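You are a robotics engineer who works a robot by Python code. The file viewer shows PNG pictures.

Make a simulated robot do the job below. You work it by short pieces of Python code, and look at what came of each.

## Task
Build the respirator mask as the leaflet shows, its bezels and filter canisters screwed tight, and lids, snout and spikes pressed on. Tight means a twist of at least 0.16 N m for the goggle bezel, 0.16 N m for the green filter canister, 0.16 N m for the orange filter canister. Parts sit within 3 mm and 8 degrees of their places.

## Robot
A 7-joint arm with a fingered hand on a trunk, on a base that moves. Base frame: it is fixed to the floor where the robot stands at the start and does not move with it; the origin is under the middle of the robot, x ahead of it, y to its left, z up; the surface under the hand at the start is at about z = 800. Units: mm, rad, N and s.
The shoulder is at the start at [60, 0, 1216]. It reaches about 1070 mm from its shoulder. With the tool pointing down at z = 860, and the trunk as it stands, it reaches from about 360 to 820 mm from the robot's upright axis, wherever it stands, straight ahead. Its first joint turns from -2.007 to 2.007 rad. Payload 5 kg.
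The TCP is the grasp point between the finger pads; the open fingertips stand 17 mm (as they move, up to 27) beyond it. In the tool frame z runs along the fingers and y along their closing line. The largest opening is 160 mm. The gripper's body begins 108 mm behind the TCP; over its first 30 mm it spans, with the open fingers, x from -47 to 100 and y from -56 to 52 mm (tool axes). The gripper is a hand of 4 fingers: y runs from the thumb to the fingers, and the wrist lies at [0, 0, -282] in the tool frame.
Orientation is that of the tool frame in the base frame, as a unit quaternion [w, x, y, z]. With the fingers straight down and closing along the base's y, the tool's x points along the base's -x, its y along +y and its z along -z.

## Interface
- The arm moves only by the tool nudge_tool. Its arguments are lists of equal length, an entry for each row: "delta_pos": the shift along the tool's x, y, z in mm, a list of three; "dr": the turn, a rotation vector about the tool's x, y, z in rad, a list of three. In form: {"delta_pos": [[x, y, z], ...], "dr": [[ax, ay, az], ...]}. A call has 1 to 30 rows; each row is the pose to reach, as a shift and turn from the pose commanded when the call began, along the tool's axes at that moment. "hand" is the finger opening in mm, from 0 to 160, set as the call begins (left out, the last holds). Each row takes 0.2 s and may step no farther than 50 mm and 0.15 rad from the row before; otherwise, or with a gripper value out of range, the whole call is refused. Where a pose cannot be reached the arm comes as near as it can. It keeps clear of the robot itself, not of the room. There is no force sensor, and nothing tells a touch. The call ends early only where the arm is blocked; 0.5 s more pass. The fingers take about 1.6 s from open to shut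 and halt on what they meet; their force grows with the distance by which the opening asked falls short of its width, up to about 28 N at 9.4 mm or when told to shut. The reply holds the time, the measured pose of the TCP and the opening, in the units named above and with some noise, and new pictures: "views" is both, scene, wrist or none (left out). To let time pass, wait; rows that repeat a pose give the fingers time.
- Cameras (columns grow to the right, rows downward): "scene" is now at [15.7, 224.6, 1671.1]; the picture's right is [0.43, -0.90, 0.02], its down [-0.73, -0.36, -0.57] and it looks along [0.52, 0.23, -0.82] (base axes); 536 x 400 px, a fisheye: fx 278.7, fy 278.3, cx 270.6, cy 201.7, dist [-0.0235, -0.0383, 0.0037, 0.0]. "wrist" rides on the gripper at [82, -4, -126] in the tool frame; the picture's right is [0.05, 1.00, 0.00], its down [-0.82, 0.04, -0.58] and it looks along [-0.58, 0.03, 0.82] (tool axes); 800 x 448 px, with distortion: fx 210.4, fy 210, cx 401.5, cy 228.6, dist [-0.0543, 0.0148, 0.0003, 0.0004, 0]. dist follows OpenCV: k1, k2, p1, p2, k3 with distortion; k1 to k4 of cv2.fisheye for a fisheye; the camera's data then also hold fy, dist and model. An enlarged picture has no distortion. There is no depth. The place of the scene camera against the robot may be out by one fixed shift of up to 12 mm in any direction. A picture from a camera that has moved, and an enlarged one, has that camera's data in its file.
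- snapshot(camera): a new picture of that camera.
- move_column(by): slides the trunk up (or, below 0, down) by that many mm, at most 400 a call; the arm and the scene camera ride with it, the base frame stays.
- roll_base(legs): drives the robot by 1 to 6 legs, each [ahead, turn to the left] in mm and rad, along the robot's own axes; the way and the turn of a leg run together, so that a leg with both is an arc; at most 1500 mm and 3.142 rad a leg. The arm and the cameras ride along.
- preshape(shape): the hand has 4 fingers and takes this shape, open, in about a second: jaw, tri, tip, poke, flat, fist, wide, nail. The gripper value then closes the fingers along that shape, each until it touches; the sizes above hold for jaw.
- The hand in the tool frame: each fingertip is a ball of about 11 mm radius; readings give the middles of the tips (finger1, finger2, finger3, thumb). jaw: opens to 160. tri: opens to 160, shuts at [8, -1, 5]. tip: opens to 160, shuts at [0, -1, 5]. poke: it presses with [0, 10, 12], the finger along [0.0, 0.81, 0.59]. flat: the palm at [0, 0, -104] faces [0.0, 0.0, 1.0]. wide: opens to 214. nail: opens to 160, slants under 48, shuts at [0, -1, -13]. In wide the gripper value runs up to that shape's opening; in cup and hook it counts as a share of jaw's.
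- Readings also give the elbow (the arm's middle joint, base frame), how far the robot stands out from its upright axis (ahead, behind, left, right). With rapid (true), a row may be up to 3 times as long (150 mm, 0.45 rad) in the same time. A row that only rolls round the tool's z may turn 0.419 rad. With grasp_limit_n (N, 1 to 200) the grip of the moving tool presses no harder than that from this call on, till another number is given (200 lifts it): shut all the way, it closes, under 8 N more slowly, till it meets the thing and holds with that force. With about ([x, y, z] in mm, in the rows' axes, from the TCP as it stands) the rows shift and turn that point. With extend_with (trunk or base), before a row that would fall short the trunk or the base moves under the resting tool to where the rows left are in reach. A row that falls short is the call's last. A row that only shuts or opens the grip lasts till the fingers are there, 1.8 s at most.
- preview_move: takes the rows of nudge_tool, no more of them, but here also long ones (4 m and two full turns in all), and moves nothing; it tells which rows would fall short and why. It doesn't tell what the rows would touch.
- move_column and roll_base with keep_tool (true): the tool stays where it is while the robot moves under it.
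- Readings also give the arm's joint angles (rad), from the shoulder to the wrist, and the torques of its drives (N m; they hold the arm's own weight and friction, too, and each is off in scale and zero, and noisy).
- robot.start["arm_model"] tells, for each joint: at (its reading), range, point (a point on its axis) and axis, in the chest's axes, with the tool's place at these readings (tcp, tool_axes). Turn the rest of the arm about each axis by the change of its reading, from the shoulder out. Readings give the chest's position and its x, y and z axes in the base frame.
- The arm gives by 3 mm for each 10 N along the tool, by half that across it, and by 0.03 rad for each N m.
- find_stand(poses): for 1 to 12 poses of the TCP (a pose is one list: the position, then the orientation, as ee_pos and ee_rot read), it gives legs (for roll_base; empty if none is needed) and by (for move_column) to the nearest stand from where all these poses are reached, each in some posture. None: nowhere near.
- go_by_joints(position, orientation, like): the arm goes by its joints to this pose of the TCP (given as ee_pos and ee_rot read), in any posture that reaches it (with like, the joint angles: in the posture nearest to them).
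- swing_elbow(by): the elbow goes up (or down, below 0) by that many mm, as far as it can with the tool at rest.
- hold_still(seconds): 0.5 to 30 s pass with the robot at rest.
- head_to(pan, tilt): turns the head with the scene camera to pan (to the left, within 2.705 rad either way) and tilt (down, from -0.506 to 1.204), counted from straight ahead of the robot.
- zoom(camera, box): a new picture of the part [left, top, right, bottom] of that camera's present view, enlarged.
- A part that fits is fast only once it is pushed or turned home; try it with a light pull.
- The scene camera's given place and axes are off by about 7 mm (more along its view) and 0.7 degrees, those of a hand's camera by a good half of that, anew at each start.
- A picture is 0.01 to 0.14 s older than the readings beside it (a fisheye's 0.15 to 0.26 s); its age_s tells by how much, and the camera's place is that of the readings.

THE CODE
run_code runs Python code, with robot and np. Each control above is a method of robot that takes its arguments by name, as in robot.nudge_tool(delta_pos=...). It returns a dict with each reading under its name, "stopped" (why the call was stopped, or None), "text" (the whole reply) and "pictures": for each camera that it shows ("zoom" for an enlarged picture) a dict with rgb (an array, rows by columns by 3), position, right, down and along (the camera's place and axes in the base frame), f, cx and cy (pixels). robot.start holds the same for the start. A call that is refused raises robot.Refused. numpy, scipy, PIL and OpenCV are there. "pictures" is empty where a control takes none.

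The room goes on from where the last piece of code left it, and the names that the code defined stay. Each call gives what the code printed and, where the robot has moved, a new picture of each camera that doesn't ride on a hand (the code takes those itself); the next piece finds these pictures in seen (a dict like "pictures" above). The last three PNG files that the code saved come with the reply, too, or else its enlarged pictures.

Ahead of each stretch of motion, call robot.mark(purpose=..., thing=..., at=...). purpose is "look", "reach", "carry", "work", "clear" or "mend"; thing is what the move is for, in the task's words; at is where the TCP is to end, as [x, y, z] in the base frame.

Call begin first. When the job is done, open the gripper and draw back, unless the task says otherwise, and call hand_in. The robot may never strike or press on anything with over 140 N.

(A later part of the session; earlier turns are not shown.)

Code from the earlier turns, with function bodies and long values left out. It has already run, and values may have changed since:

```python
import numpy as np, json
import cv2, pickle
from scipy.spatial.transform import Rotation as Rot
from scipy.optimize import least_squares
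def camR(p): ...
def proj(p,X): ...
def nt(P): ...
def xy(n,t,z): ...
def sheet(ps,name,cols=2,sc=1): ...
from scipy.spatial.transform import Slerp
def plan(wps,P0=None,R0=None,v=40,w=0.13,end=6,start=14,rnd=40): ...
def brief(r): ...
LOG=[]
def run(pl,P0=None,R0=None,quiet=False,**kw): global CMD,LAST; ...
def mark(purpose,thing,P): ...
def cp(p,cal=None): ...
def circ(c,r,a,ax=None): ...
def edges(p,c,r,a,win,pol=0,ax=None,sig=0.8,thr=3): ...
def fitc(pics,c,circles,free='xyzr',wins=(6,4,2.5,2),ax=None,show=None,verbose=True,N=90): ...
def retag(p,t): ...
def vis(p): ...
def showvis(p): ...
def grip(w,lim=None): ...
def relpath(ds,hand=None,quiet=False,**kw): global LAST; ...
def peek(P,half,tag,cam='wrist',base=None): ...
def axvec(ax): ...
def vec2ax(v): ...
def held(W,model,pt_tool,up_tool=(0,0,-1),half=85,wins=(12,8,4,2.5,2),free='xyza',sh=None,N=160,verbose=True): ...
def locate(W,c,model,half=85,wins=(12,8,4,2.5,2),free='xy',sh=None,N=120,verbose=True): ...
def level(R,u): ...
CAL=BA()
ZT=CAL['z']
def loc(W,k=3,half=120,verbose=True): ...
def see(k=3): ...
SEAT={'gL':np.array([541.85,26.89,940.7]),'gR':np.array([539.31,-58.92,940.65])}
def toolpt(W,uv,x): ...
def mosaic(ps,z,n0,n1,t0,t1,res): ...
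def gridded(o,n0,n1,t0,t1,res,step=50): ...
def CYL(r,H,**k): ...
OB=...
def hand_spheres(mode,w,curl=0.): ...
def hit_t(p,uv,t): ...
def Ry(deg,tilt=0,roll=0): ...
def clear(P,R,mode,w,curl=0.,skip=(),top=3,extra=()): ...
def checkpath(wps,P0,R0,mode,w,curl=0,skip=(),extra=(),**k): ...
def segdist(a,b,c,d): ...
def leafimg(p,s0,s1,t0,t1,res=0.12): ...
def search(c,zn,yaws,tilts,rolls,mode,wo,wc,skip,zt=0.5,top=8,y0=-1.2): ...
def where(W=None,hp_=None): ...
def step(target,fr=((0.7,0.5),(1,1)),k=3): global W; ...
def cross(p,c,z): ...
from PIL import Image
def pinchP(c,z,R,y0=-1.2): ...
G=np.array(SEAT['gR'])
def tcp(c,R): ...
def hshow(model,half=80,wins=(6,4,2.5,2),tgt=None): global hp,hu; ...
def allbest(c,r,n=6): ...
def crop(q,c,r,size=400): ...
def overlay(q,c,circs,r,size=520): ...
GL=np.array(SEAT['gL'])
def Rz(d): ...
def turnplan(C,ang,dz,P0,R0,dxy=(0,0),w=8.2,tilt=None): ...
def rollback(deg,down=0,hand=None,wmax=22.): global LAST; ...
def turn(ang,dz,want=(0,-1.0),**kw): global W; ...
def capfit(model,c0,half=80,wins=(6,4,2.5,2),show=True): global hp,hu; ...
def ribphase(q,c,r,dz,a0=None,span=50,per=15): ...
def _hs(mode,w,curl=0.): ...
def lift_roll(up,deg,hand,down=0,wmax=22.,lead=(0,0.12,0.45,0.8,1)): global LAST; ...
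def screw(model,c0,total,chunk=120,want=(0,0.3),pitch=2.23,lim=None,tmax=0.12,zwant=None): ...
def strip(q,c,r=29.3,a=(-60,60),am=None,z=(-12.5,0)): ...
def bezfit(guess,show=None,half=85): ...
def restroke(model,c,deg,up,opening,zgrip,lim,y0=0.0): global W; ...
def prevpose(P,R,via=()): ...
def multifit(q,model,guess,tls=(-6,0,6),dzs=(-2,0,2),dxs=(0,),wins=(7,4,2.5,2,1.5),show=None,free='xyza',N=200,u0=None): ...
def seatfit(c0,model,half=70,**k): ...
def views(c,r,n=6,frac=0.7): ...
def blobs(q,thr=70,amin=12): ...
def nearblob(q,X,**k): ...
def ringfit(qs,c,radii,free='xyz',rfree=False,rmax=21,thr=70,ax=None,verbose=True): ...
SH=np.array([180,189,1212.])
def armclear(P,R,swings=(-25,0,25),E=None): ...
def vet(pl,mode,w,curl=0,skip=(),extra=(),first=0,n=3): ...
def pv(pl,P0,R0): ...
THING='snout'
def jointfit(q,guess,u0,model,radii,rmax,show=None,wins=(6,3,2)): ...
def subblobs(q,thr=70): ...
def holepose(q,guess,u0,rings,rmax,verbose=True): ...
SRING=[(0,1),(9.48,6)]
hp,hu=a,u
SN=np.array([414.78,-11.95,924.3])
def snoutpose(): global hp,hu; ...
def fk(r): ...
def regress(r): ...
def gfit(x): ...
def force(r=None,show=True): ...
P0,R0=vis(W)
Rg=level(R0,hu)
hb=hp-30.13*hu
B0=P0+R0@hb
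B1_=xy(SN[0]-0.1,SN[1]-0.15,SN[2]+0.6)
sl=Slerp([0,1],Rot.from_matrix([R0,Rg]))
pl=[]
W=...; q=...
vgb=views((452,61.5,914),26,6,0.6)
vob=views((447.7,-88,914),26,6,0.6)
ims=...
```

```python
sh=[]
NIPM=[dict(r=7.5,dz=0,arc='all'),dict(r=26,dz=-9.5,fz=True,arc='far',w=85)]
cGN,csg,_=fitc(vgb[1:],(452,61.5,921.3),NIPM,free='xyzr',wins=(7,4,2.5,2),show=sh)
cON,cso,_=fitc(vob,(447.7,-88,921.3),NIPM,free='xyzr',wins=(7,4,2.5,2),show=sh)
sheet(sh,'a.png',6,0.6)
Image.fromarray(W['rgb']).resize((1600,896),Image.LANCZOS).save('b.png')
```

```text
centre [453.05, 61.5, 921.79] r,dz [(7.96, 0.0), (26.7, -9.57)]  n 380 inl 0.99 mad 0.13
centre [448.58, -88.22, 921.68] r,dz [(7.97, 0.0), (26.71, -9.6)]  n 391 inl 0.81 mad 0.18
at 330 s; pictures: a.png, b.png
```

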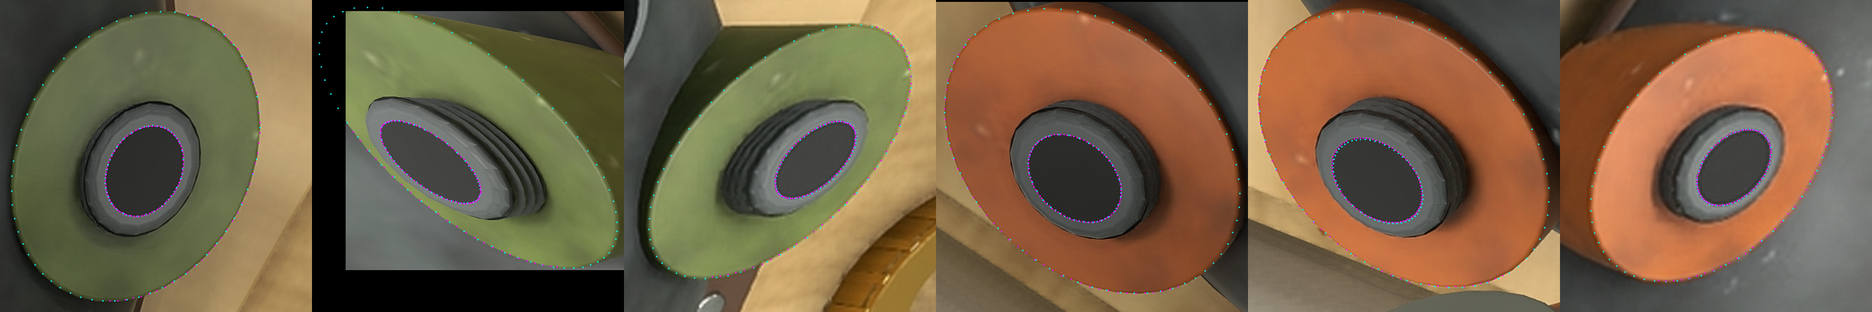

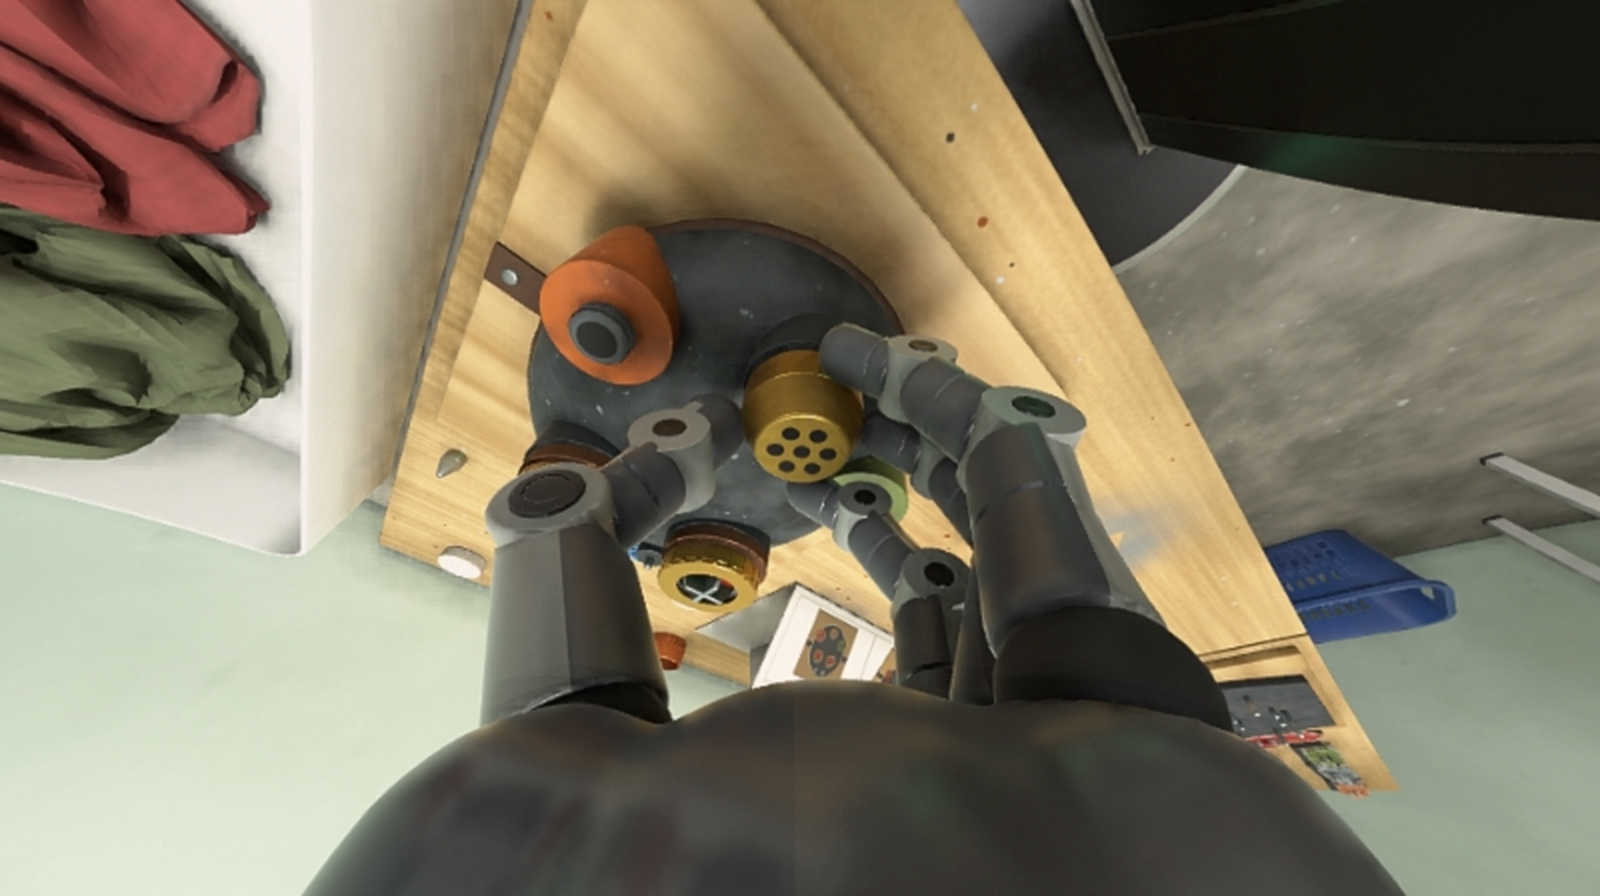

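```python
SEAT['gn']=cGN; SEAT['on']=cON
OB['gnip']=[*cGN[:2],11.3,921.8]; OB['onip']=[*cON[:2],11.3,921.7]; OB['gboss']=[*cGN[:2],26.8,912.4]; OB['oboss']=[*cON[:2],26.8,912.4]
FE={'on':(cON,[dict(r=7.97,dz=0,arc='all'),dict(r=26.7,dz=-9.6,arc='far',w=85)],28),
    'gn':(cGN,[dict(r=7.97,dz=0,arc='all'),dict(r=26.7,dz=-9.6,arc='far',w=85)],28),
    'gL':(np.array([GL[0],GL[1],944.15]),[dict(r=17.85,dz=0,arc='near',w=88),dict(r=28.44,dz=0,arc='far',w=70)],30),
    'gR':(np.array([G[0],G[1],944.05]),[dict(r=17.85,dz=0,arc='near',w=88),dict(r=28.44,dz=0,arc='far',w=70)],30)}
def arcang(q,c,k,N=120):
    v=nt(q['position'])-c; a0=np.arctan2(v[1],v[0]); a=np.linspace(0,2*np.pi,N,endpoint=False); da=np.abs((a-a0+np.pi)%(2*np.pi)-np.pi); arc=k.get('arc','all')
    return a if arc=='all' else a[da<np.radians(k['w'])] if arc=='near' else a[da>np.pi-np.radians(k['w'])]
def loc2(W,names,show=None,wins=(10,5,3,2)):
    tag=W['tag']; ps=[]
    for nm in names:
        c,mod,r=FE[nm]; U=proj(W,circ(xy(*c),r,np.linspace(0,6.28,16),np.zeros(2)))
        if not(0<U[:,0].mean()<800 and 0<U[:,1].mean()<448): continue
        ps.append((nm,peek(xy(c[0],c[1],c[2]-4),float(np.clip(max(np.ptp(U[:,0])*0.65,np.ptp(U[:,1])*1.15),40,150)),tag,base=W)))
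    q0=cp(W); P0,R0=q0['position'],camR(q0); x=np.zeros(6); sig=(0.4,1.0) if tag in CAL['C'] else (1.5,1.5)
    def put(p,x):
        q=dict(p); q['position']=P0+x[:3]; q['right'],q['down'],q['along']=(Rot.from_rotvec(x[3:]/1000).as_matrix()@R0).T; return q
    for win in wins:
        E=[]
        for nm,p in ps:
            c,mod,r=FE[nm]; q=put(p,x)
            for k in mod:
                cc=xy(c[0],c[1],c[2]+k['dz']); e=edges(q,cc,k['r'],arcang(q,c,k),win,0,np.zeros(2),thr=k.get('thr',3))
                if len(e[0]): E.append((p,circ(cc,k['r'],e[2],np.zeros(2)),e[0],e[1],nm))
        def f(x,raw=False):
            e=np.concatenate([((proj(put(p,x),X)-u)*n).sum(1) for p,X,u,n,_ in E])
            if raw: return e
            s=max(0.5,win/4); return np.r_[np.sign(e)*np.sqrt(np.log1p((e/s)**2))*s/2.0,x[:3]/sig[0],x[3:]/sig[1]]
        x=least_squares(f,x).x
    e=f(x,True); CAL['C'][tag]=(P0+x[:3],Rot.from_rotvec(x[3:]/1000).as_matrix()@R0)
    print('loc2',[(nm,len(u)) for _,_,u,_,nm in E],'inl %.2f'%(abs(e)<0.8).mean(),'shift',nt(x[:3]).round(2),nt(x[3:]).round(2)); showvis(W)
    if show is not None:
        for nm,p in ps:
            c,mod,r=FE[nm]; show.append(overlay(put(p,x),c-[0,0,4],[(k['r'],c[2]+k['dz']) for k in mod],r+4))
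sh=[]; loc2(W,['on','gL'],sh); b=snoutpose()
q=cp(peek(xy(*SN),70,W['tag'],base=W)); sh.append(overlay(q,SN+[0,0,6],[(24.3,918.3)],36))
sheet(sh,'a.png',3,1)
```

```text
loc2 [('on', 120), ('on', 57), ('gL', 58), ('gL', 45)] inl 0.98 shift [-0.2  1.   1.1] [ 0.  -0.9  0.9]
vis ntz [413.7 -10.4 944.5] yaw 38.2 zax [ 156.   34. -987.]
holes 7 rms px 0.02 centre [414.03, -10.21, 951.96] tilt [-1.11, 3.39] in tool [-1.46, -0.64, -7.33] [-0.164, -0.012, -0.986]
bottom [-0.2 -0.  -2.4]
at 330 s; pictures: a.png
```

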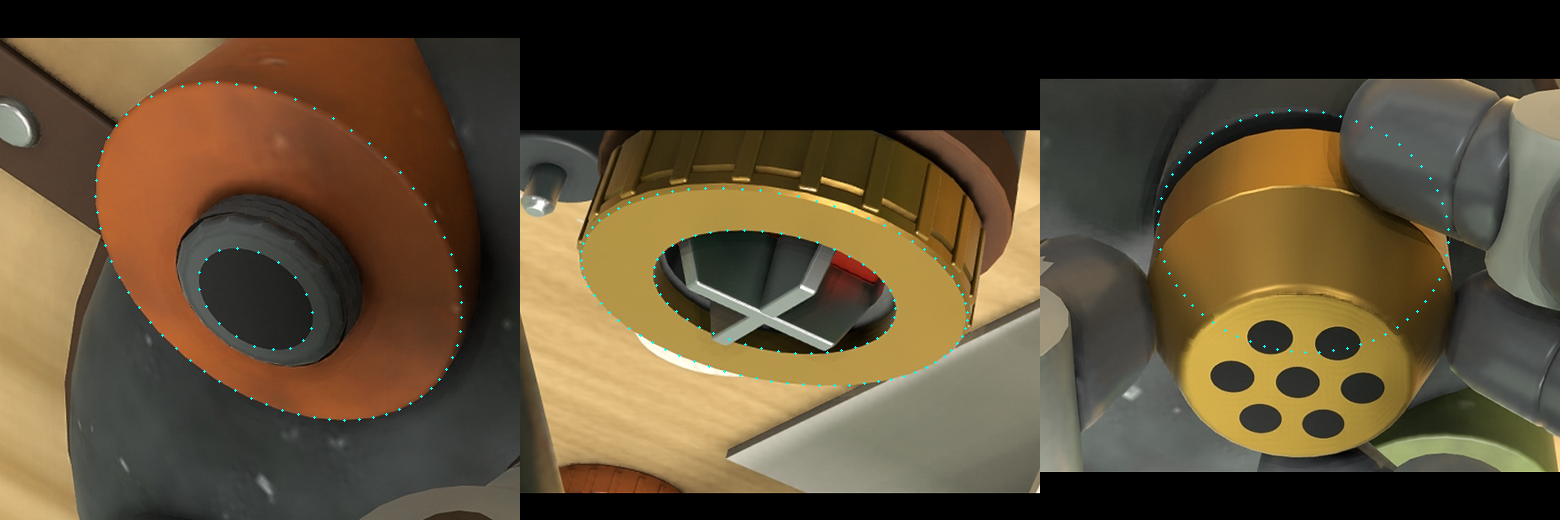

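```python
mark('work',THING,vis(W)[0]-[0,0,5])
relpath([(0.4*f,-0.7*f,-z) for f,z in ((0.5,1.5),(1,3.5),(1,5.5),(1,7))],grasp_limit_n=14); force()
W=see(); loc2(W,['on','gL']); b=snoutpose()
q=cp(peek(xy(*SN)+[0,0,6],90,W['tag'],base=W)); Image.fromarray(q['rgb']).resize((1600,896),Image.LANCZOS).save('a.png')
```

```text
t 330.9 ntz [412.5 -11.9 941. ] yaw 38.0 zax [ 153.   39. -987.] grip 29.6 tips [[29.3, 13.9, 5.1], [-0.5, 30.9, 4.9], [-29.4, 2.5, 5.5], [0.4, -34.0, 4.3]] 
   q [1.627, 0.374, 0.808, 2.553, -0.539, 0.332, -2.782] tau [-1.02, -12.82, 3.88, -4.01, -0.17, -0.65, -0.14] trunk [-825.0, 165.0] stopped None
   force on world [2.5, -1.1, -8.5] twist -0.08
loc: only 2 specks
vis ntz [412.2 -10.  939.7] yaw 38.2 zax [ 151.   38. -988.]
loc2 [('on', 35), ('on', 8), ('gL', 14), ('gL', 12)] inl 0.52 shift [0.5 0.5 0.4] [ 0.3 -0.3 -0.2]
vis ntz [412.7  -9.5 940. ] yaw 38.2 zax [ 151.   38. -988.]
holes 7 rms px 0.01 centre [413.92, -10.84, 948.21] tilt [-0.0, 0.04] in tool [-1.26, -2.31, -7.93] [-0.142, -0.063, -0.988]
bottom [-0.9  1.1 -6.2]
at 331 s; pictures: scene, a.png
```

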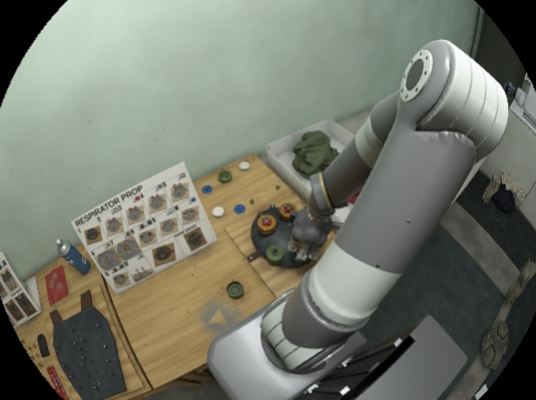

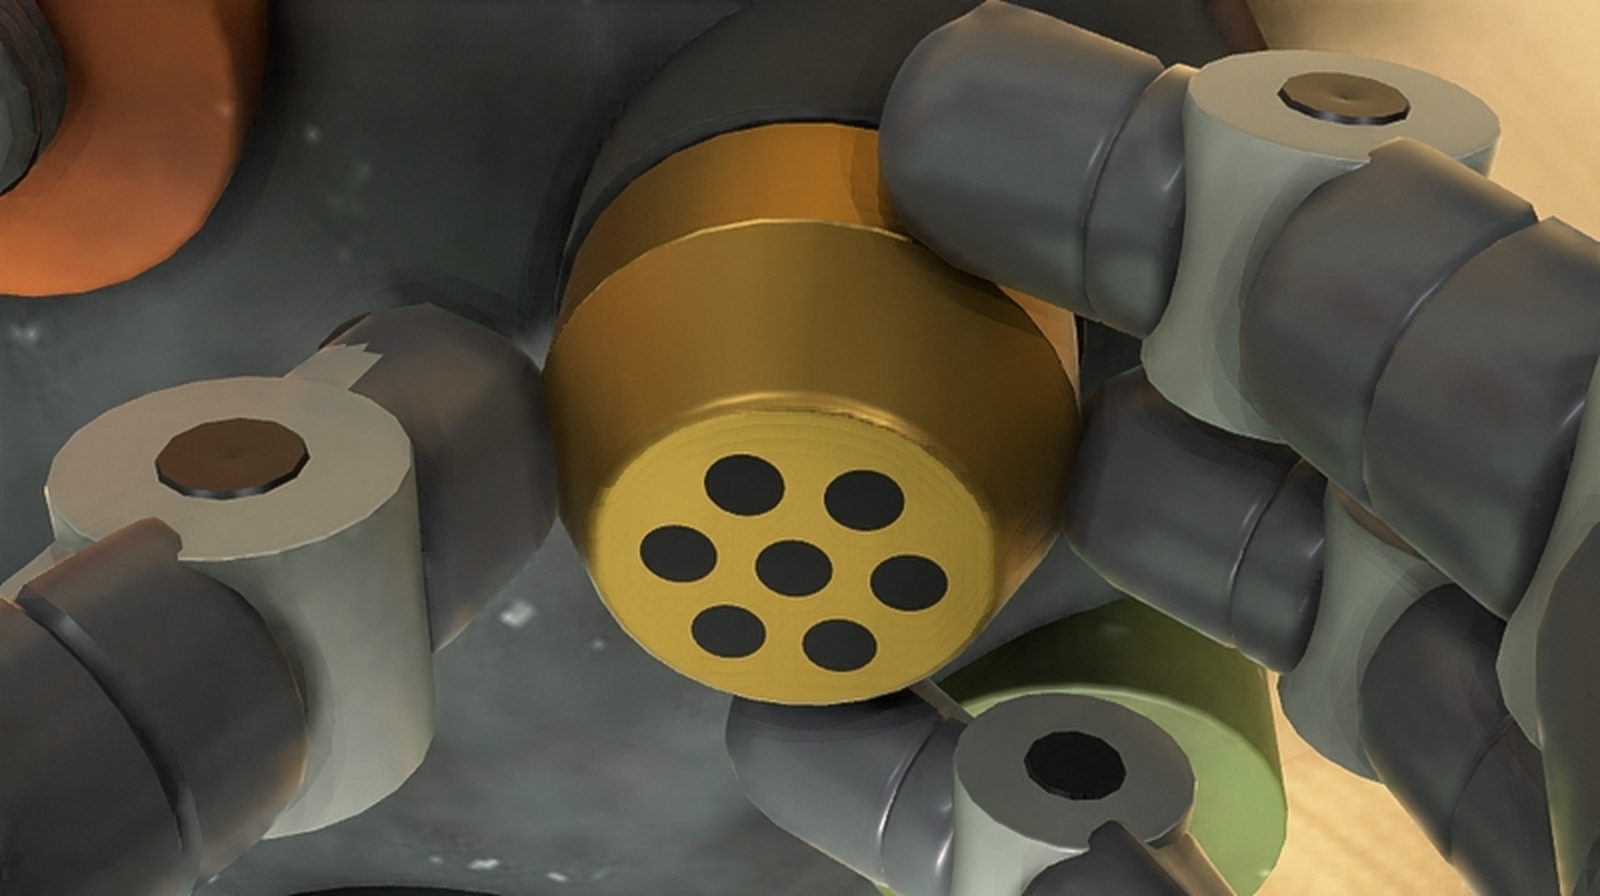

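```python
def locm(W,names):
    """loc2 from wide windows first"""
    loc2(W,names,wins=(24,16,10,5,3,2))
CAL['C'].pop(W['tag'],None); locm(W,['on','gL']); b=snoutpose()
relpath([(-0.4,0.2,-z) for z in (1.5,3,4.5)],grasp_limit_n=20); force()
W=see(); locm(W,['on','gL']); b=snoutpose()
q=cp(peek(xy(*SN)+[0,0,6],90,W['tag'],base=W)); Image.fromarray(q['rgb']).resize((1600,896),Image.LANCZOS).save('a.png')
```

```text
loc2 [('on', 120), ('on', 56), ('gL', 58), ('gL', 45)] inl 1.00 shift [ 1.5 -1.   1.1] [-1.2 -0.5  1.1]
vis ntz [413.6 -11.  940.7] yaw 38.3 zax [ 151.   37. -988.]
holes 7 rms px 0.01 centre [414.82, -12.34, 948.85] tilt [-0.02, 0.11] in tool [-1.28, -2.3, -7.92] [-0.142, -0.063, -0.988]
bottom [ 0.1 -0.5 -5.6]
t 331.8 ntz [413.4 -10.7 940.5] yaw 38.0 zax [ 148.   35. -988.] grip 30.2 tips [[30.5, 13.0, 4.9], [-0.5, 30.9, 4.9], [-30.1, 2.0, 3.9], [0.4, -34.0, 4.3]] 
   q [1.604, 0.374, 0.789, 2.552, -0.548, 0.328, -2.763] tau [-2.14, -9.95, 2.61, -1.54, -0.29, -0.82, -0.1] trunk [-825.0, 165.0] stopped None
   force on world [5.0, -1.0, -26.5] twist -0.07
loc 3 specks, good 3 shift [0.1 0.5 0.3] [ 2.   1.4 -1. ] sd [0.34, 0.53, 0.46]
vis ntz [413.3 -10.3 939.9] yaw 38.1 zax [ 147.   34. -989.]
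loc2 [('on', 120), ('on', 56), ('gL', 58), ('gL', 46)] inl 0.99 shift [ 0.3 -0.4  0. ] [-1.  -0.1  0.4]
vis ntz [413.6 -10.8 939.9] yaw 38.1 zax [ 147.   33. -989.]
holes 7 rms px 0.01 centre [414.81, -12.34, 948.83] tilt [-0.02, 0.13] in tool [-1.19, -2.52, -8.72] [-0.137, -0.063, -0.989]
bottom [ 0.  -0.5 -5.6]
at 332 s; pictures: scene, a.png
```

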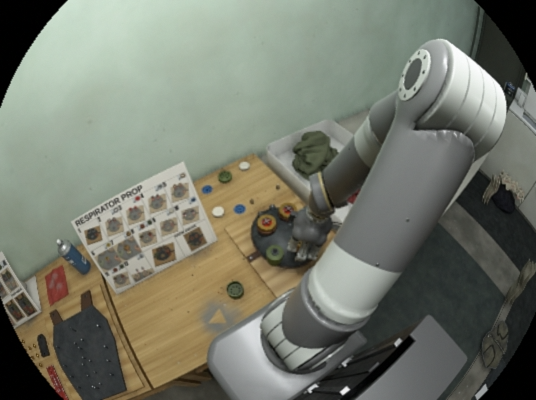

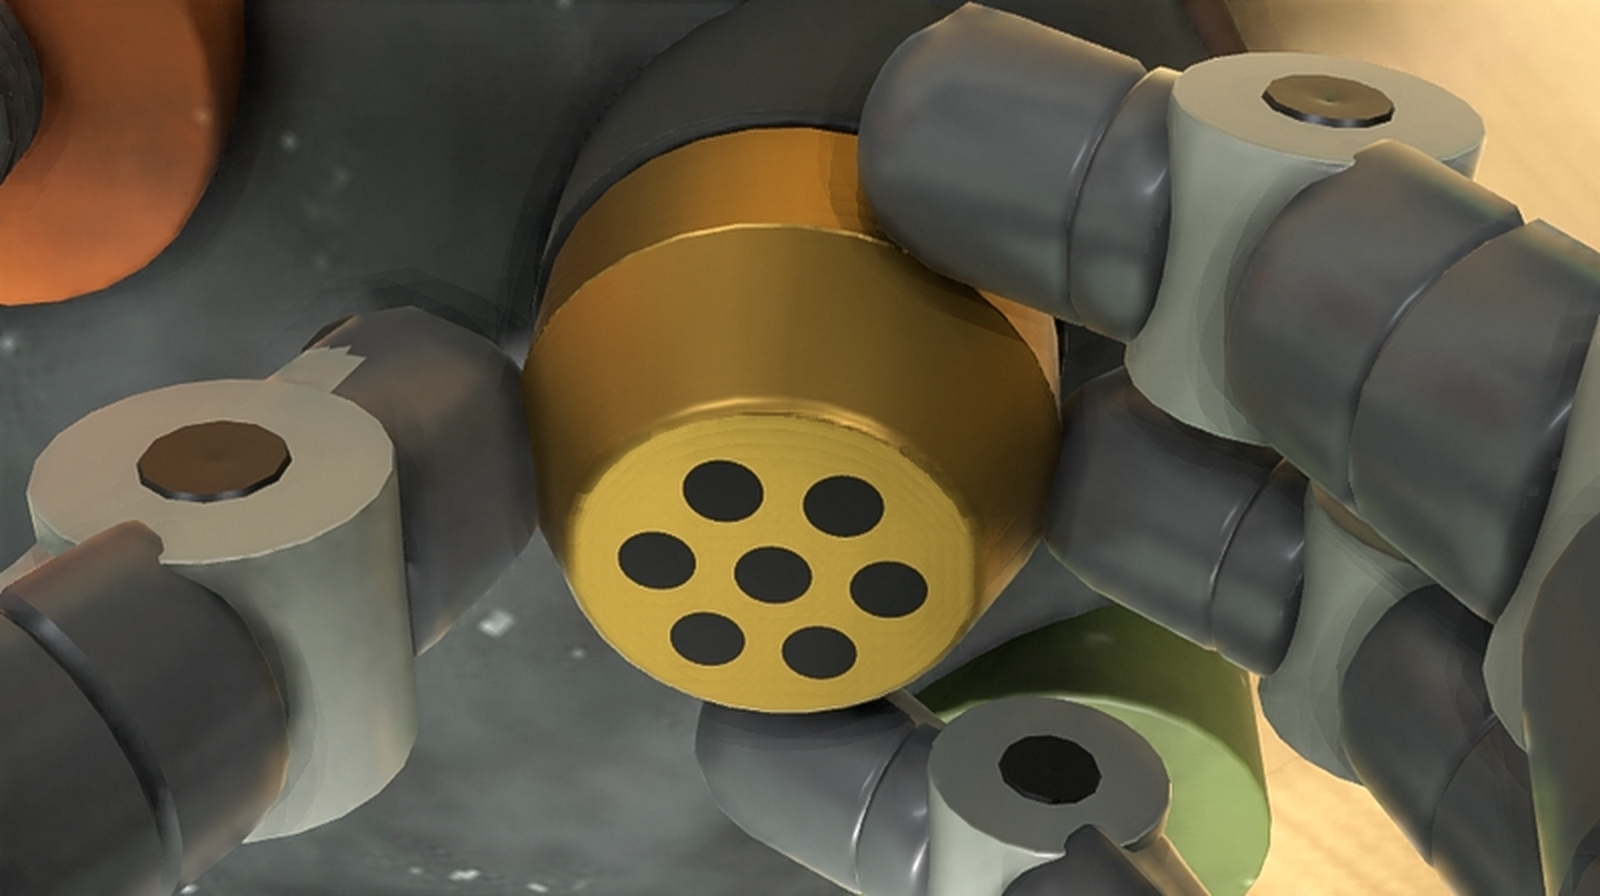

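```python
relpath([(0,0,z) for z in (3,6.5,9,10.5)],grasp_limit_n=7); force()
W=see(); locm(W,['on','gL']); b=snoutpose()
```

```text
t 333.0 ntz [413.8 -11.1 943.8] yaw 38.0 zax [ 155.   37. -987.] grip 27.3 tips [[30.7, 14.1, 6.4], [0.3, 31.5, 5.8], [-29.9, 2.9, 5.1], [0.4, -34.0, 4.3]] 
   q [1.651, 0.367, 0.827, 2.559, -0.529, 0.328, -2.793] tau [-0.97, -15.24, 4.76, -4.29, 0.11, -0.35, -0.09] trunk [-825.0, 165.0] stopped None
   force on world [0.6, 0.8, 4.2] twist -0.02
loc 3 specks, good 3 shift [-1.7  0.2  0.3] [ 0.6  1.2 -0.3] sd [0.35, 0.54, 0.46]
vis ntz [413.5 -10.8 942.3] yaw 38.1 zax [ 158.   36. -987.]
loc2 [('on', 120), ('on', 56), ('gL', 58), ('gL', 45)] inl 0.98 shift [ 0.3 -0.5  0.2] [-1.4 -0.1  0.7]
vis ntz [413.8 -11.4 942.4] yaw 38.1 zax [ 158.   35. -987.]
holes 7 rms px 0.01 centre [414.82, -12.34, 948.81] tilt [-0.07, 0.06] in tool [-1.11, -1.81, -6.2] [-0.145, -0.069, -0.987]
bottom [ 0.1 -0.4 -5.6]
at 333 s; pictures: scene, 1030_zoom.png, 1031_zoom.png, 1032_zoom.png
```

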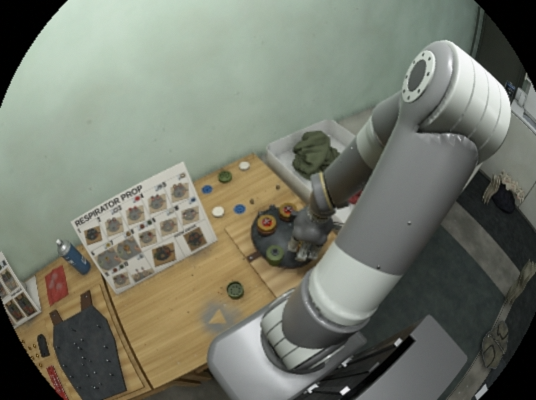

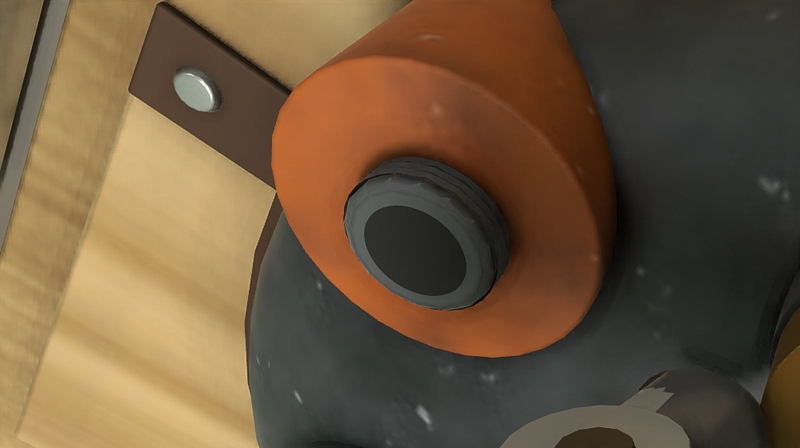

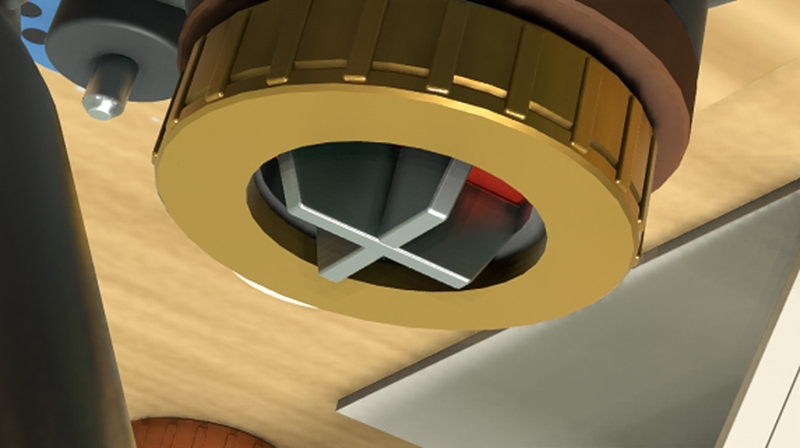

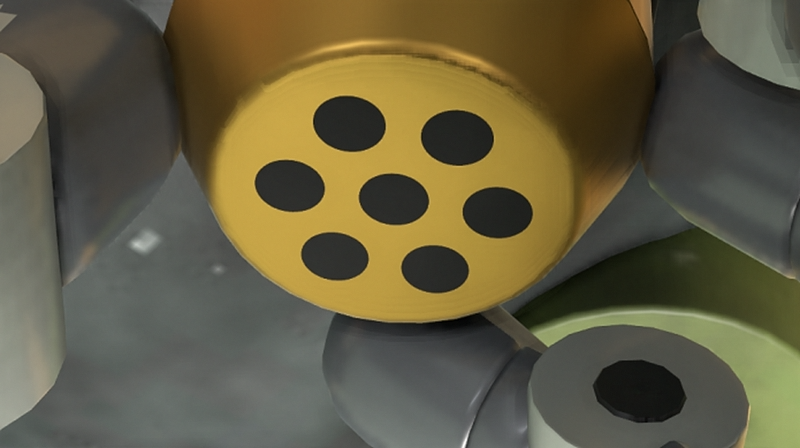

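```python
for k in ('valve','spin','sseat'): OB.pop(k,None)
SNc=np.array([414.8,-12.2]); OB['snt']=[*SNc,24.1,934.2]; OB['snt2']=[*SNc,20.6,941.5]; OB['snt3']=[*SNc,17,948.9]
vgc=views((444,222,ZT+28),26,5,0.6)
sh=[]; cGC,cs_,_=fitc(vgc[:4],(444,222,ZT+31.9),[dict(r=23.2,dz=0,arc='all'),dict(r=25.6,dz=0,arc='far',w=70)],free='xyzr',wins=(12,7,4,2.5,2),show=sh)
c_,CR,_=ringfit(vgc[:3],(cGC[0],cGC[1],ZT+13),(15.,),free='z',rfree=True,rmax=20)
print(c_[2]-ZT); sheet(sh,'a.png',4,0.8)
P0,R0=vis(W)
def q7(R): return np.array(R)
print(robot.find_stand(poses=[list(pinchP(cGC,cGC[2]-3,Ry(45),0))+list(Rot.from_matrix(Ry(45)).as_quat()[[3,0,1,2]]),list(pinchP(cGN,942,Ry(55),0))+list(Rot.from_matrix(Ry(55)).as_quat()[[3,0,1,2]]),list(pinchP(cGN,942,Ry(-200),0))+list(Rot.from_matrix(Ry(-200)).as_quat()[[3,0,1,2]])])['text'])
for y in (0,25,45):
    R=Ry(y); print(y); pv(plan([(P0+[0,0,50],R0),(xy(440,130,985),R),(pinchP(cGC,cGC[2]+30,R,0),R),(pinchP(cGC,cGC[2]-3,R,0),R)],P0,R0),P0,R0)
```

```text
[(358, 'w46', [439.0, 195.0, 1014.0]), (304, 'w75', [442.0, 168.0, 1030.0]), (194, 'w13', [462.0, 14.0, 1092.0]), (158, 'w40', [526.0, 120.0, 978.0]), (133, 'w0', [345.0, -317.0, 1292.0])]
centre [444.02, 222.33, 870.51] r,dz [(23.27, 0.0), (25.63, 0.0)]  n 445 inl 0.89 mad 0.21
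ring [444.02, 222.33, 852.77] [13.96] n 18 mad 0.05 max 3.74
14.186674475012296
legs: []
by: 100.0
0
would fall short: row 3, 4, 5, 6, 7, 8, 9, 10, 11, 12, 13, 14 (row 3: joint 4, 7 at its end (1 is at the shoulder); short by 18.0 mm and 0.087 rad; the last pose is in reach with the trunk moved by 100.0 mm; with extend_with the robot looks for a place from which the rows are in reach)
25
would fall short: row 3, 4, 5, 6, 7, 8, 9, 10, 11, 12 (row 3: joint 4, 7 at its end (1 is at the shoulder); short by 29.0 mm and 0.052 rad; the last pose is in reach with the trunk moved by 100.0 mm; with extend_with the robot looks for a place from which the rows are in reach)
45
would fall short: row 3, 4, 5, 6, 7, 8, 9, 10, 11, 12 (row 3: joint 4, 7 at its end (1 is at the shoulder); short by 29.0 mm and 0.035 rad; the last pose is in reach with the trunk moved by 100.0 mm; with extend_with the robot looks for a place from which the rows are in reach)
at 333 s; pictures: scene, a.png
```

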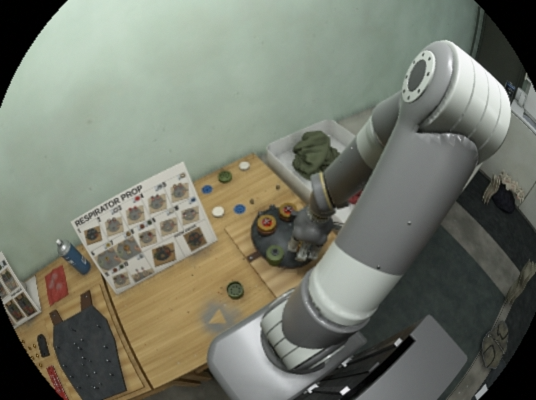

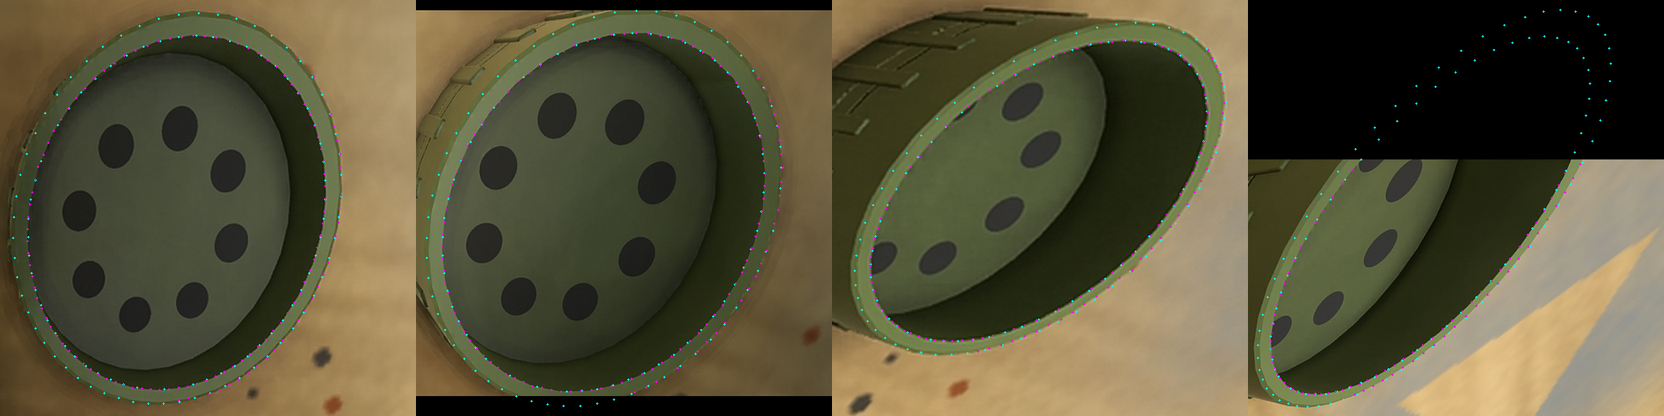

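```python
mark('clear',THING,P0+[0,0,130])
grip(58,200)
LAST=robot.move_column(by=130); LOG.append(LAST); brief(LAST); SH=SH+[0,0,130]
W=see()
THING='green filter canister'
P0,R0=vis(W)
for y in (20,35,50):
    R=Ry(y); print(y); pl=plan([(xy(455,70,1015),Ry(35,2)),(xy(460,170,955),R),(pinchP(cGC,cGC[2]+30,R,0),R),(pinchP(cGC,cGC[2]-3,R,0),R)],P0,R0)
    pl+=plan([(xy(450,215,930),R),(xy(468,150,992),R),(pinchP(cGN,990,Ry(55),0),Ry(55)),(pinchP(cGN,942,Ry(55),0),Ry(55))],*pl[-1])
    pv(pl,P0,R0)
loc2(W,['on','gn','gL','gR'])
q=cp(peek(xy(*SNc,949),30,W['tag'],base=W)); P,R=vis(W); holepose(q,R.T@(xy(*SNc,948.8)-P),R.T@[0,0,1.],SRING,14)
qR=cp(peek(xy(G[0],G[1],940),40,W['tag'],base=W))
Image.fromarray(W['rgb']).resize((1600,896),Image.LANCZOS).save('a.png')
```

```text
t 334.6 ntz [413.9 -11.  943.9] yaw 38.0 zax [ 157.   37. -987.] grip 57.8 tips [[29.8, 39.2, 6.0], [0.1, 40.1, 6.4], [-29.4, 39.7, 6.7], [-0.1, -42.7, 5.4]] 
   q [1.651, 0.367, 0.827, 2.559, -0.529, 0.326, -2.791] tau [-1.24, -14.51, 3.99, -4.37, -0.09, -0.17, -0.03] trunk [-825.0, 165.0] stopped None
t 336.8 ntz [ 413.6  -10.5 1073.6] yaw 38.0 zax [ 157.   37. -987.] grip 57.7 tips [[29.8, 39.2, 6.0], [0.1, 40.1, 6.4], [-29.4, 39.7, 6.7], [-0.1, -42.7, 5.4]] 
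   q [1.635, 0.361, 0.812, 2.559, -0.503, 0.323, -2.813] tau [-0.7, -15.1, 4.01, -4.16, 0.0, -0.09, -0.09] trunk [-955.0, 35.0] stopped None
loc 14 specks, good 13 shift [ 1.  -0.1  0.2] [0.1 0.2 1.7] sd [0.26, 0.33, 0.28]
vis ntz [ 413.5  -10.5 1072.3] yaw 38.1 zax [ 158.   35. -987.]
20
every row is in reach
35
every row is in reach
50
every row is in reach
loc2 [('on', 120), ('on', 56), ('gn', 120), ('gn', 56), ('gL', 55), ('gL', 41), ('gR', 57), ('gR', 27)] inl 0.96 shift [ 0.2 -0.3 -0.1] [-0.1  0.1 -0.5]
vis ntz [ 413.8  -10.8 1072.2] yaw 38.0 zax [ 158.   35. -987.]
holes 7 rms px 0.01 centre [414.68, -12.3, 949.42] tilt [-0.02, -0.03] in tool [18.08, 6.92, 121.22] [-0.145, -0.071, -0.987]
at 337 s; pictures: scene, a.png
```

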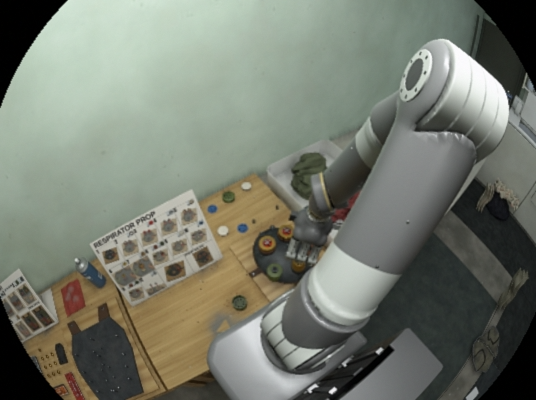

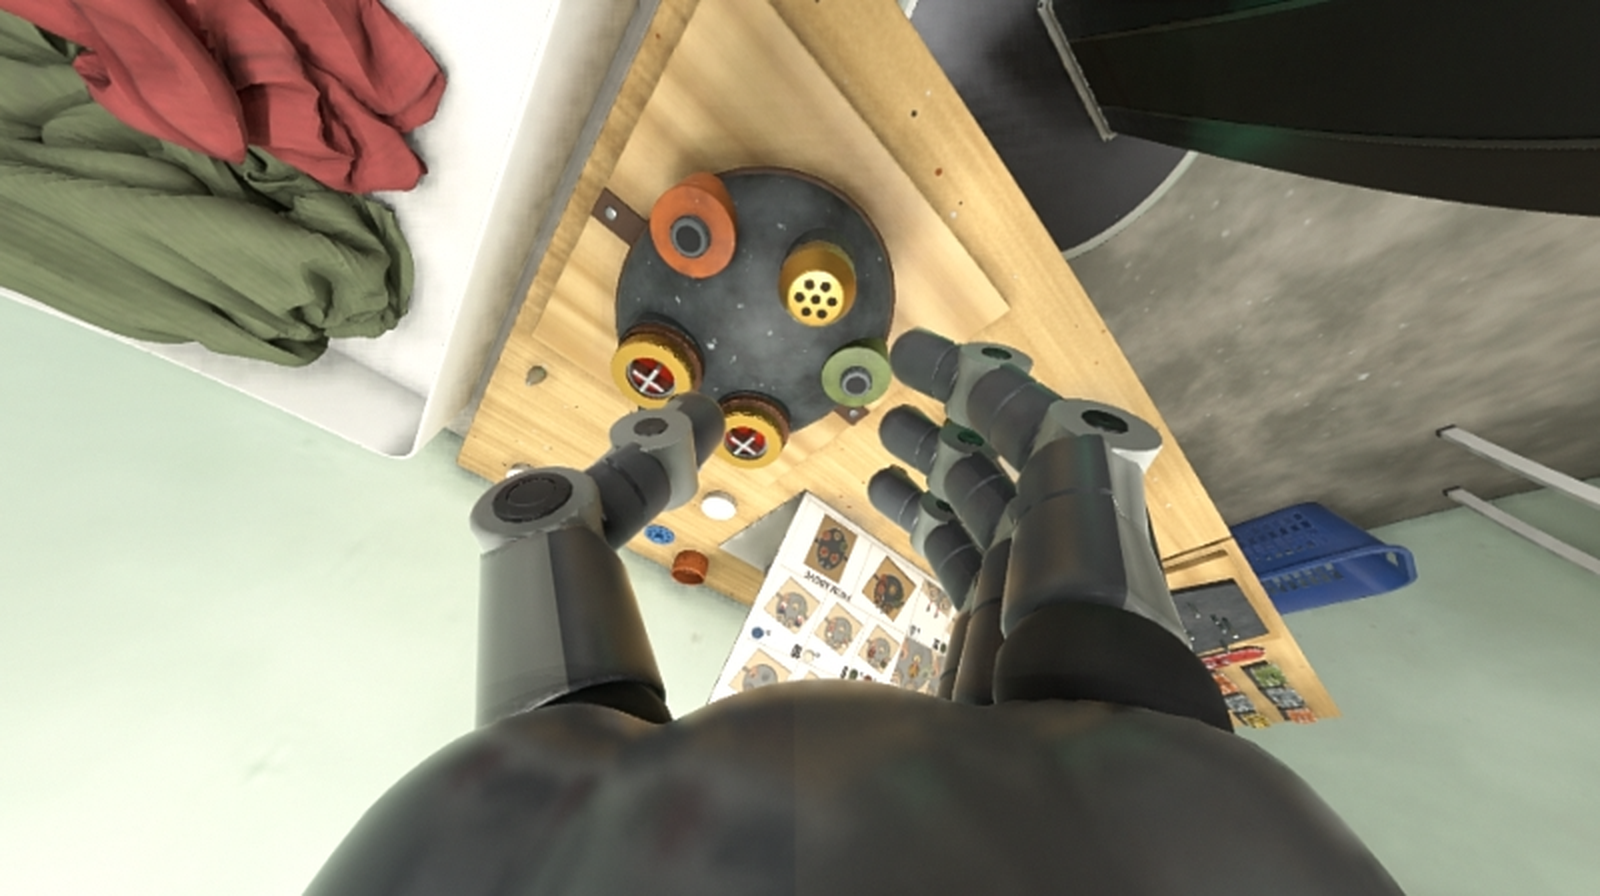

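```python
R=Ry(40); P0,R0=vis(W)
pl=plan([(xy(455,70,1015),Ry(38,2)),(xy(460,170,955),R),(pinchP(cGC,cGC[2]+27,R,0),R)],P0,R0,end=6)
if vet(pl,'jaw',66)>4:
    mark('reach',THING,pinchP(cGC,cGC[2]-2,R,0))
    run(pl,P0,R0,hand=64.)
    W=see()
    CAN=[dict(r=23.27,dz=0,arc='all'),dict(r=25.63,dz=0,arc='far',w=60)]
    c,q=capfit(CAN,cGC,half=90)
    print(LAST['elbow'])
```

```text
11 rows [(('finger/gcan', 14.6), 10), (('finger/gcan', 15.6), 9), (('fingernail/gcan', 18.7), 8)] arm/leaflet 280.8
t 339.5 ntz [444.4 224.3 897.9] yaw 39.9 zax [    2.     0. -1000.] grip 63.0 tips [[30.7, 42.3, 5.6], [-0.3, 41.3, 7.2], [-29.8, 41.8, 5.8], [0.5, -45.4, 3.9]] 
   q [0.553, 0.991, 0.539, 2.531, -2.302, 0.62, -0.48] tau [-0.56, -21.59, 5.53, 2.56, -0.19, -0.05, -0.04] trunk [-955.0, 35.0] stopped None
loc 30 specks, good 30 shift [ 1.6 -1.2 -0.1] [-1.1 -0.7 -0.9] sd [0.04, 0.05, 0.08]
vis ntz [443.8 222.8 898.6] yaw 40.2 zax [    3.    -0. -1000.]
centre [444.05, 222.47, 870.39] r,dz [(23.27, 0.0), (25.63, 0.0)]  n 201 inl 0.87 mad 0.20
  in tool [0.04, -0.34, 28.24]
[449.1, 170.1, 1529.3]
at 339 s; pictures: scene, a.png
```

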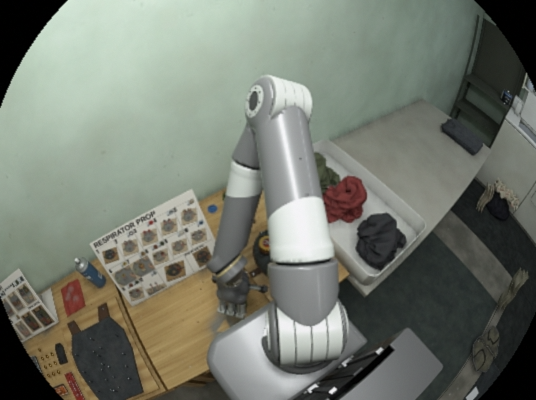

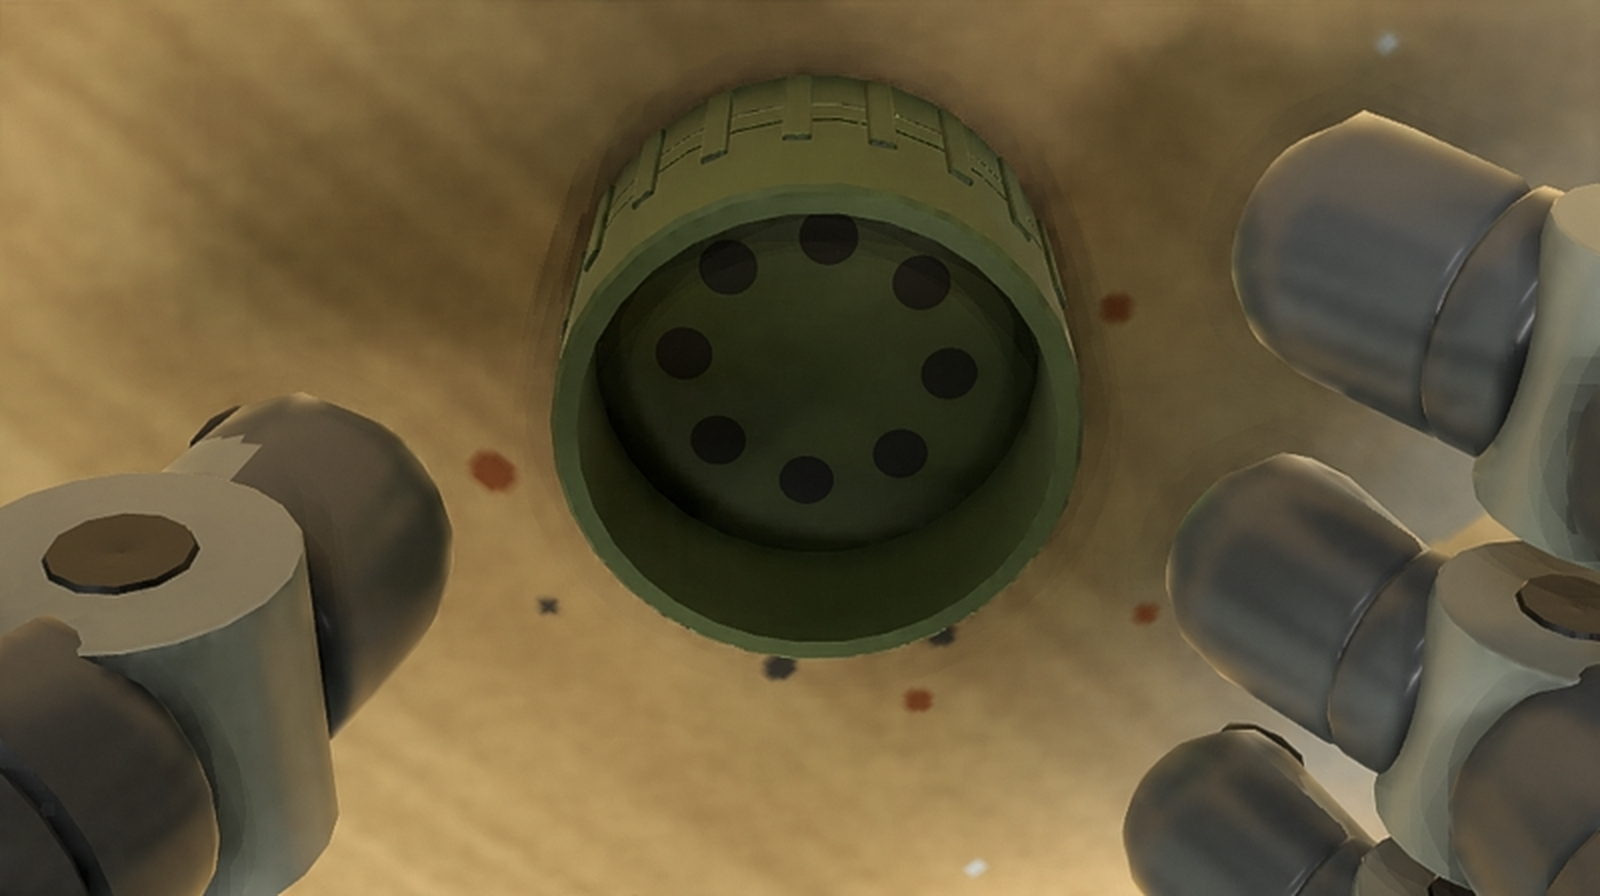

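```python
P,R=vis(W); d=nt(R@(hp-np.array([0,0,-3.0])))
relpath([d*f for f in (0.2,0.5,0.78,0.93,1)])
grip(0,8)
mark('carry',THING,pinchP(cGN,947,Ry(55),0))
relpath([(0,0,z) for z in (0,0,0,0.5,2,6,13,22)])
W=see()
CANH=[dict(r=23.27,dz=0,arc='near',w=90),dict(r=23.27,dz=0,arc='far',w=90),dict(r=25.63,dz=0,arc='far',w=50)]
def canpose(show=True):
    global hp,hu
    P,R=vis(W); q=cp(peek(P+R@(hp+[0,0,8]),85,W['tag'],base=W)); sh=[]
    hp,hu=multifit(q,CANH,hp,tls=(-3,0,3),dzs=(-1.5,0,1.5),u0=hu,show=sh)
    if show:
        im=q['rgb'].copy(); ax=vec2ax(R@hu)
        for r_,dz in ((23.27,0),(25.63,0),(13.96,-17.7),(26,-31.9)):
            for u in proj(q,circ(P+R@(hp+dz*hu),r_,np.linspace(0,6.283,70),ax)): cv2.circle(im,(int(round(u[0])),int(round(u[1]))),1,(0,255,255),-1)
        Image.fromarray(im).resize((1600,896),Image.LANCZOS).save('a.png')
    return nt(P+R@(hp-31.9*hu))
hp=np.array([0,-0.5,-3.]); hu=np.array([0,0,-1.]); print(canpose())
```

```text
t 340.7 ntz [443.2 221.9 867.8] yaw 39.9 zax [    2.     2. -1000.] grip 63.0 tips [[30.7, 42.3, 5.6], [-0.3, 41.3, 7.2], [-29.8, 41.8, 5.8], [0.5, -45.4, 3.9]] 
   q [0.548, 1.098, 0.508, 2.482, -2.407, 0.67, -0.45] tau [-1.12, -22.39, 5.94, 3.33, -0.19, 0.01, -0.03] trunk [-955.0, 35.0] stopped None
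t 342.0 ntz [443.2 221.9 868.1] yaw 39.9 zax [    2.     2. -1000.] grip 42.6 tips [[30.0, 26.7, 5.9], [-0.4, 33.9, 6.5], [-31.0, 27.0, 5.6], [0.4, -36.7, 3.9]] 
   q [0.548, 1.096, 0.508, 2.482, -2.407, 0.67, -0.45] tau [-1.09, -21.89, 5.84, 2.96, -0.15, 0.05, -0.04] trunk [-955.0, 35.0] stopped None
t 344.1 ntz [444.5 220.9 889. ] yaw 39.9 zax [    2.     0. -1000.] grip 34.6 tips [[30.2, 14.6, 6.3], [-0.1, 32.4, 5.7], [-30.2, 12.3, 7.1], [0.1, -37.8, 4.5]] 
   q [0.553, 1.018, 0.527, 2.517, -2.334, 0.63, -0.471] tau [-1.6, -21.39, 5.45, 2.38, -0.05, -0.11, -0.1] trunk [-955.0, 35.0] stopped None
loc 23 specks, good 23 shift [-0.2 -0.3  0.2] [-0.2 -0.6 -1.3] sd [0.04, 0.05, 0.09]
vis ntz [444.8 221.1 890.1] yaw 40.2 zax [    4.     1. -1000.]
centre [446.08, 219.43, 892.96] r,dz [(23.27, 0.0), (23.27, 0.0), (25.63, 0.0)] tilt deg [-2.3  0.4] n 223 inl 0.88 mad 0.18
[186, 120, 120, 120, 120, 119, 117, 95, 78] in tool [0.11, -2.05, -2.86] [0.023, 0.029, -0.999]
[447.4 219.2 861.1]
at 344 s; pictures: scene, a.png
```

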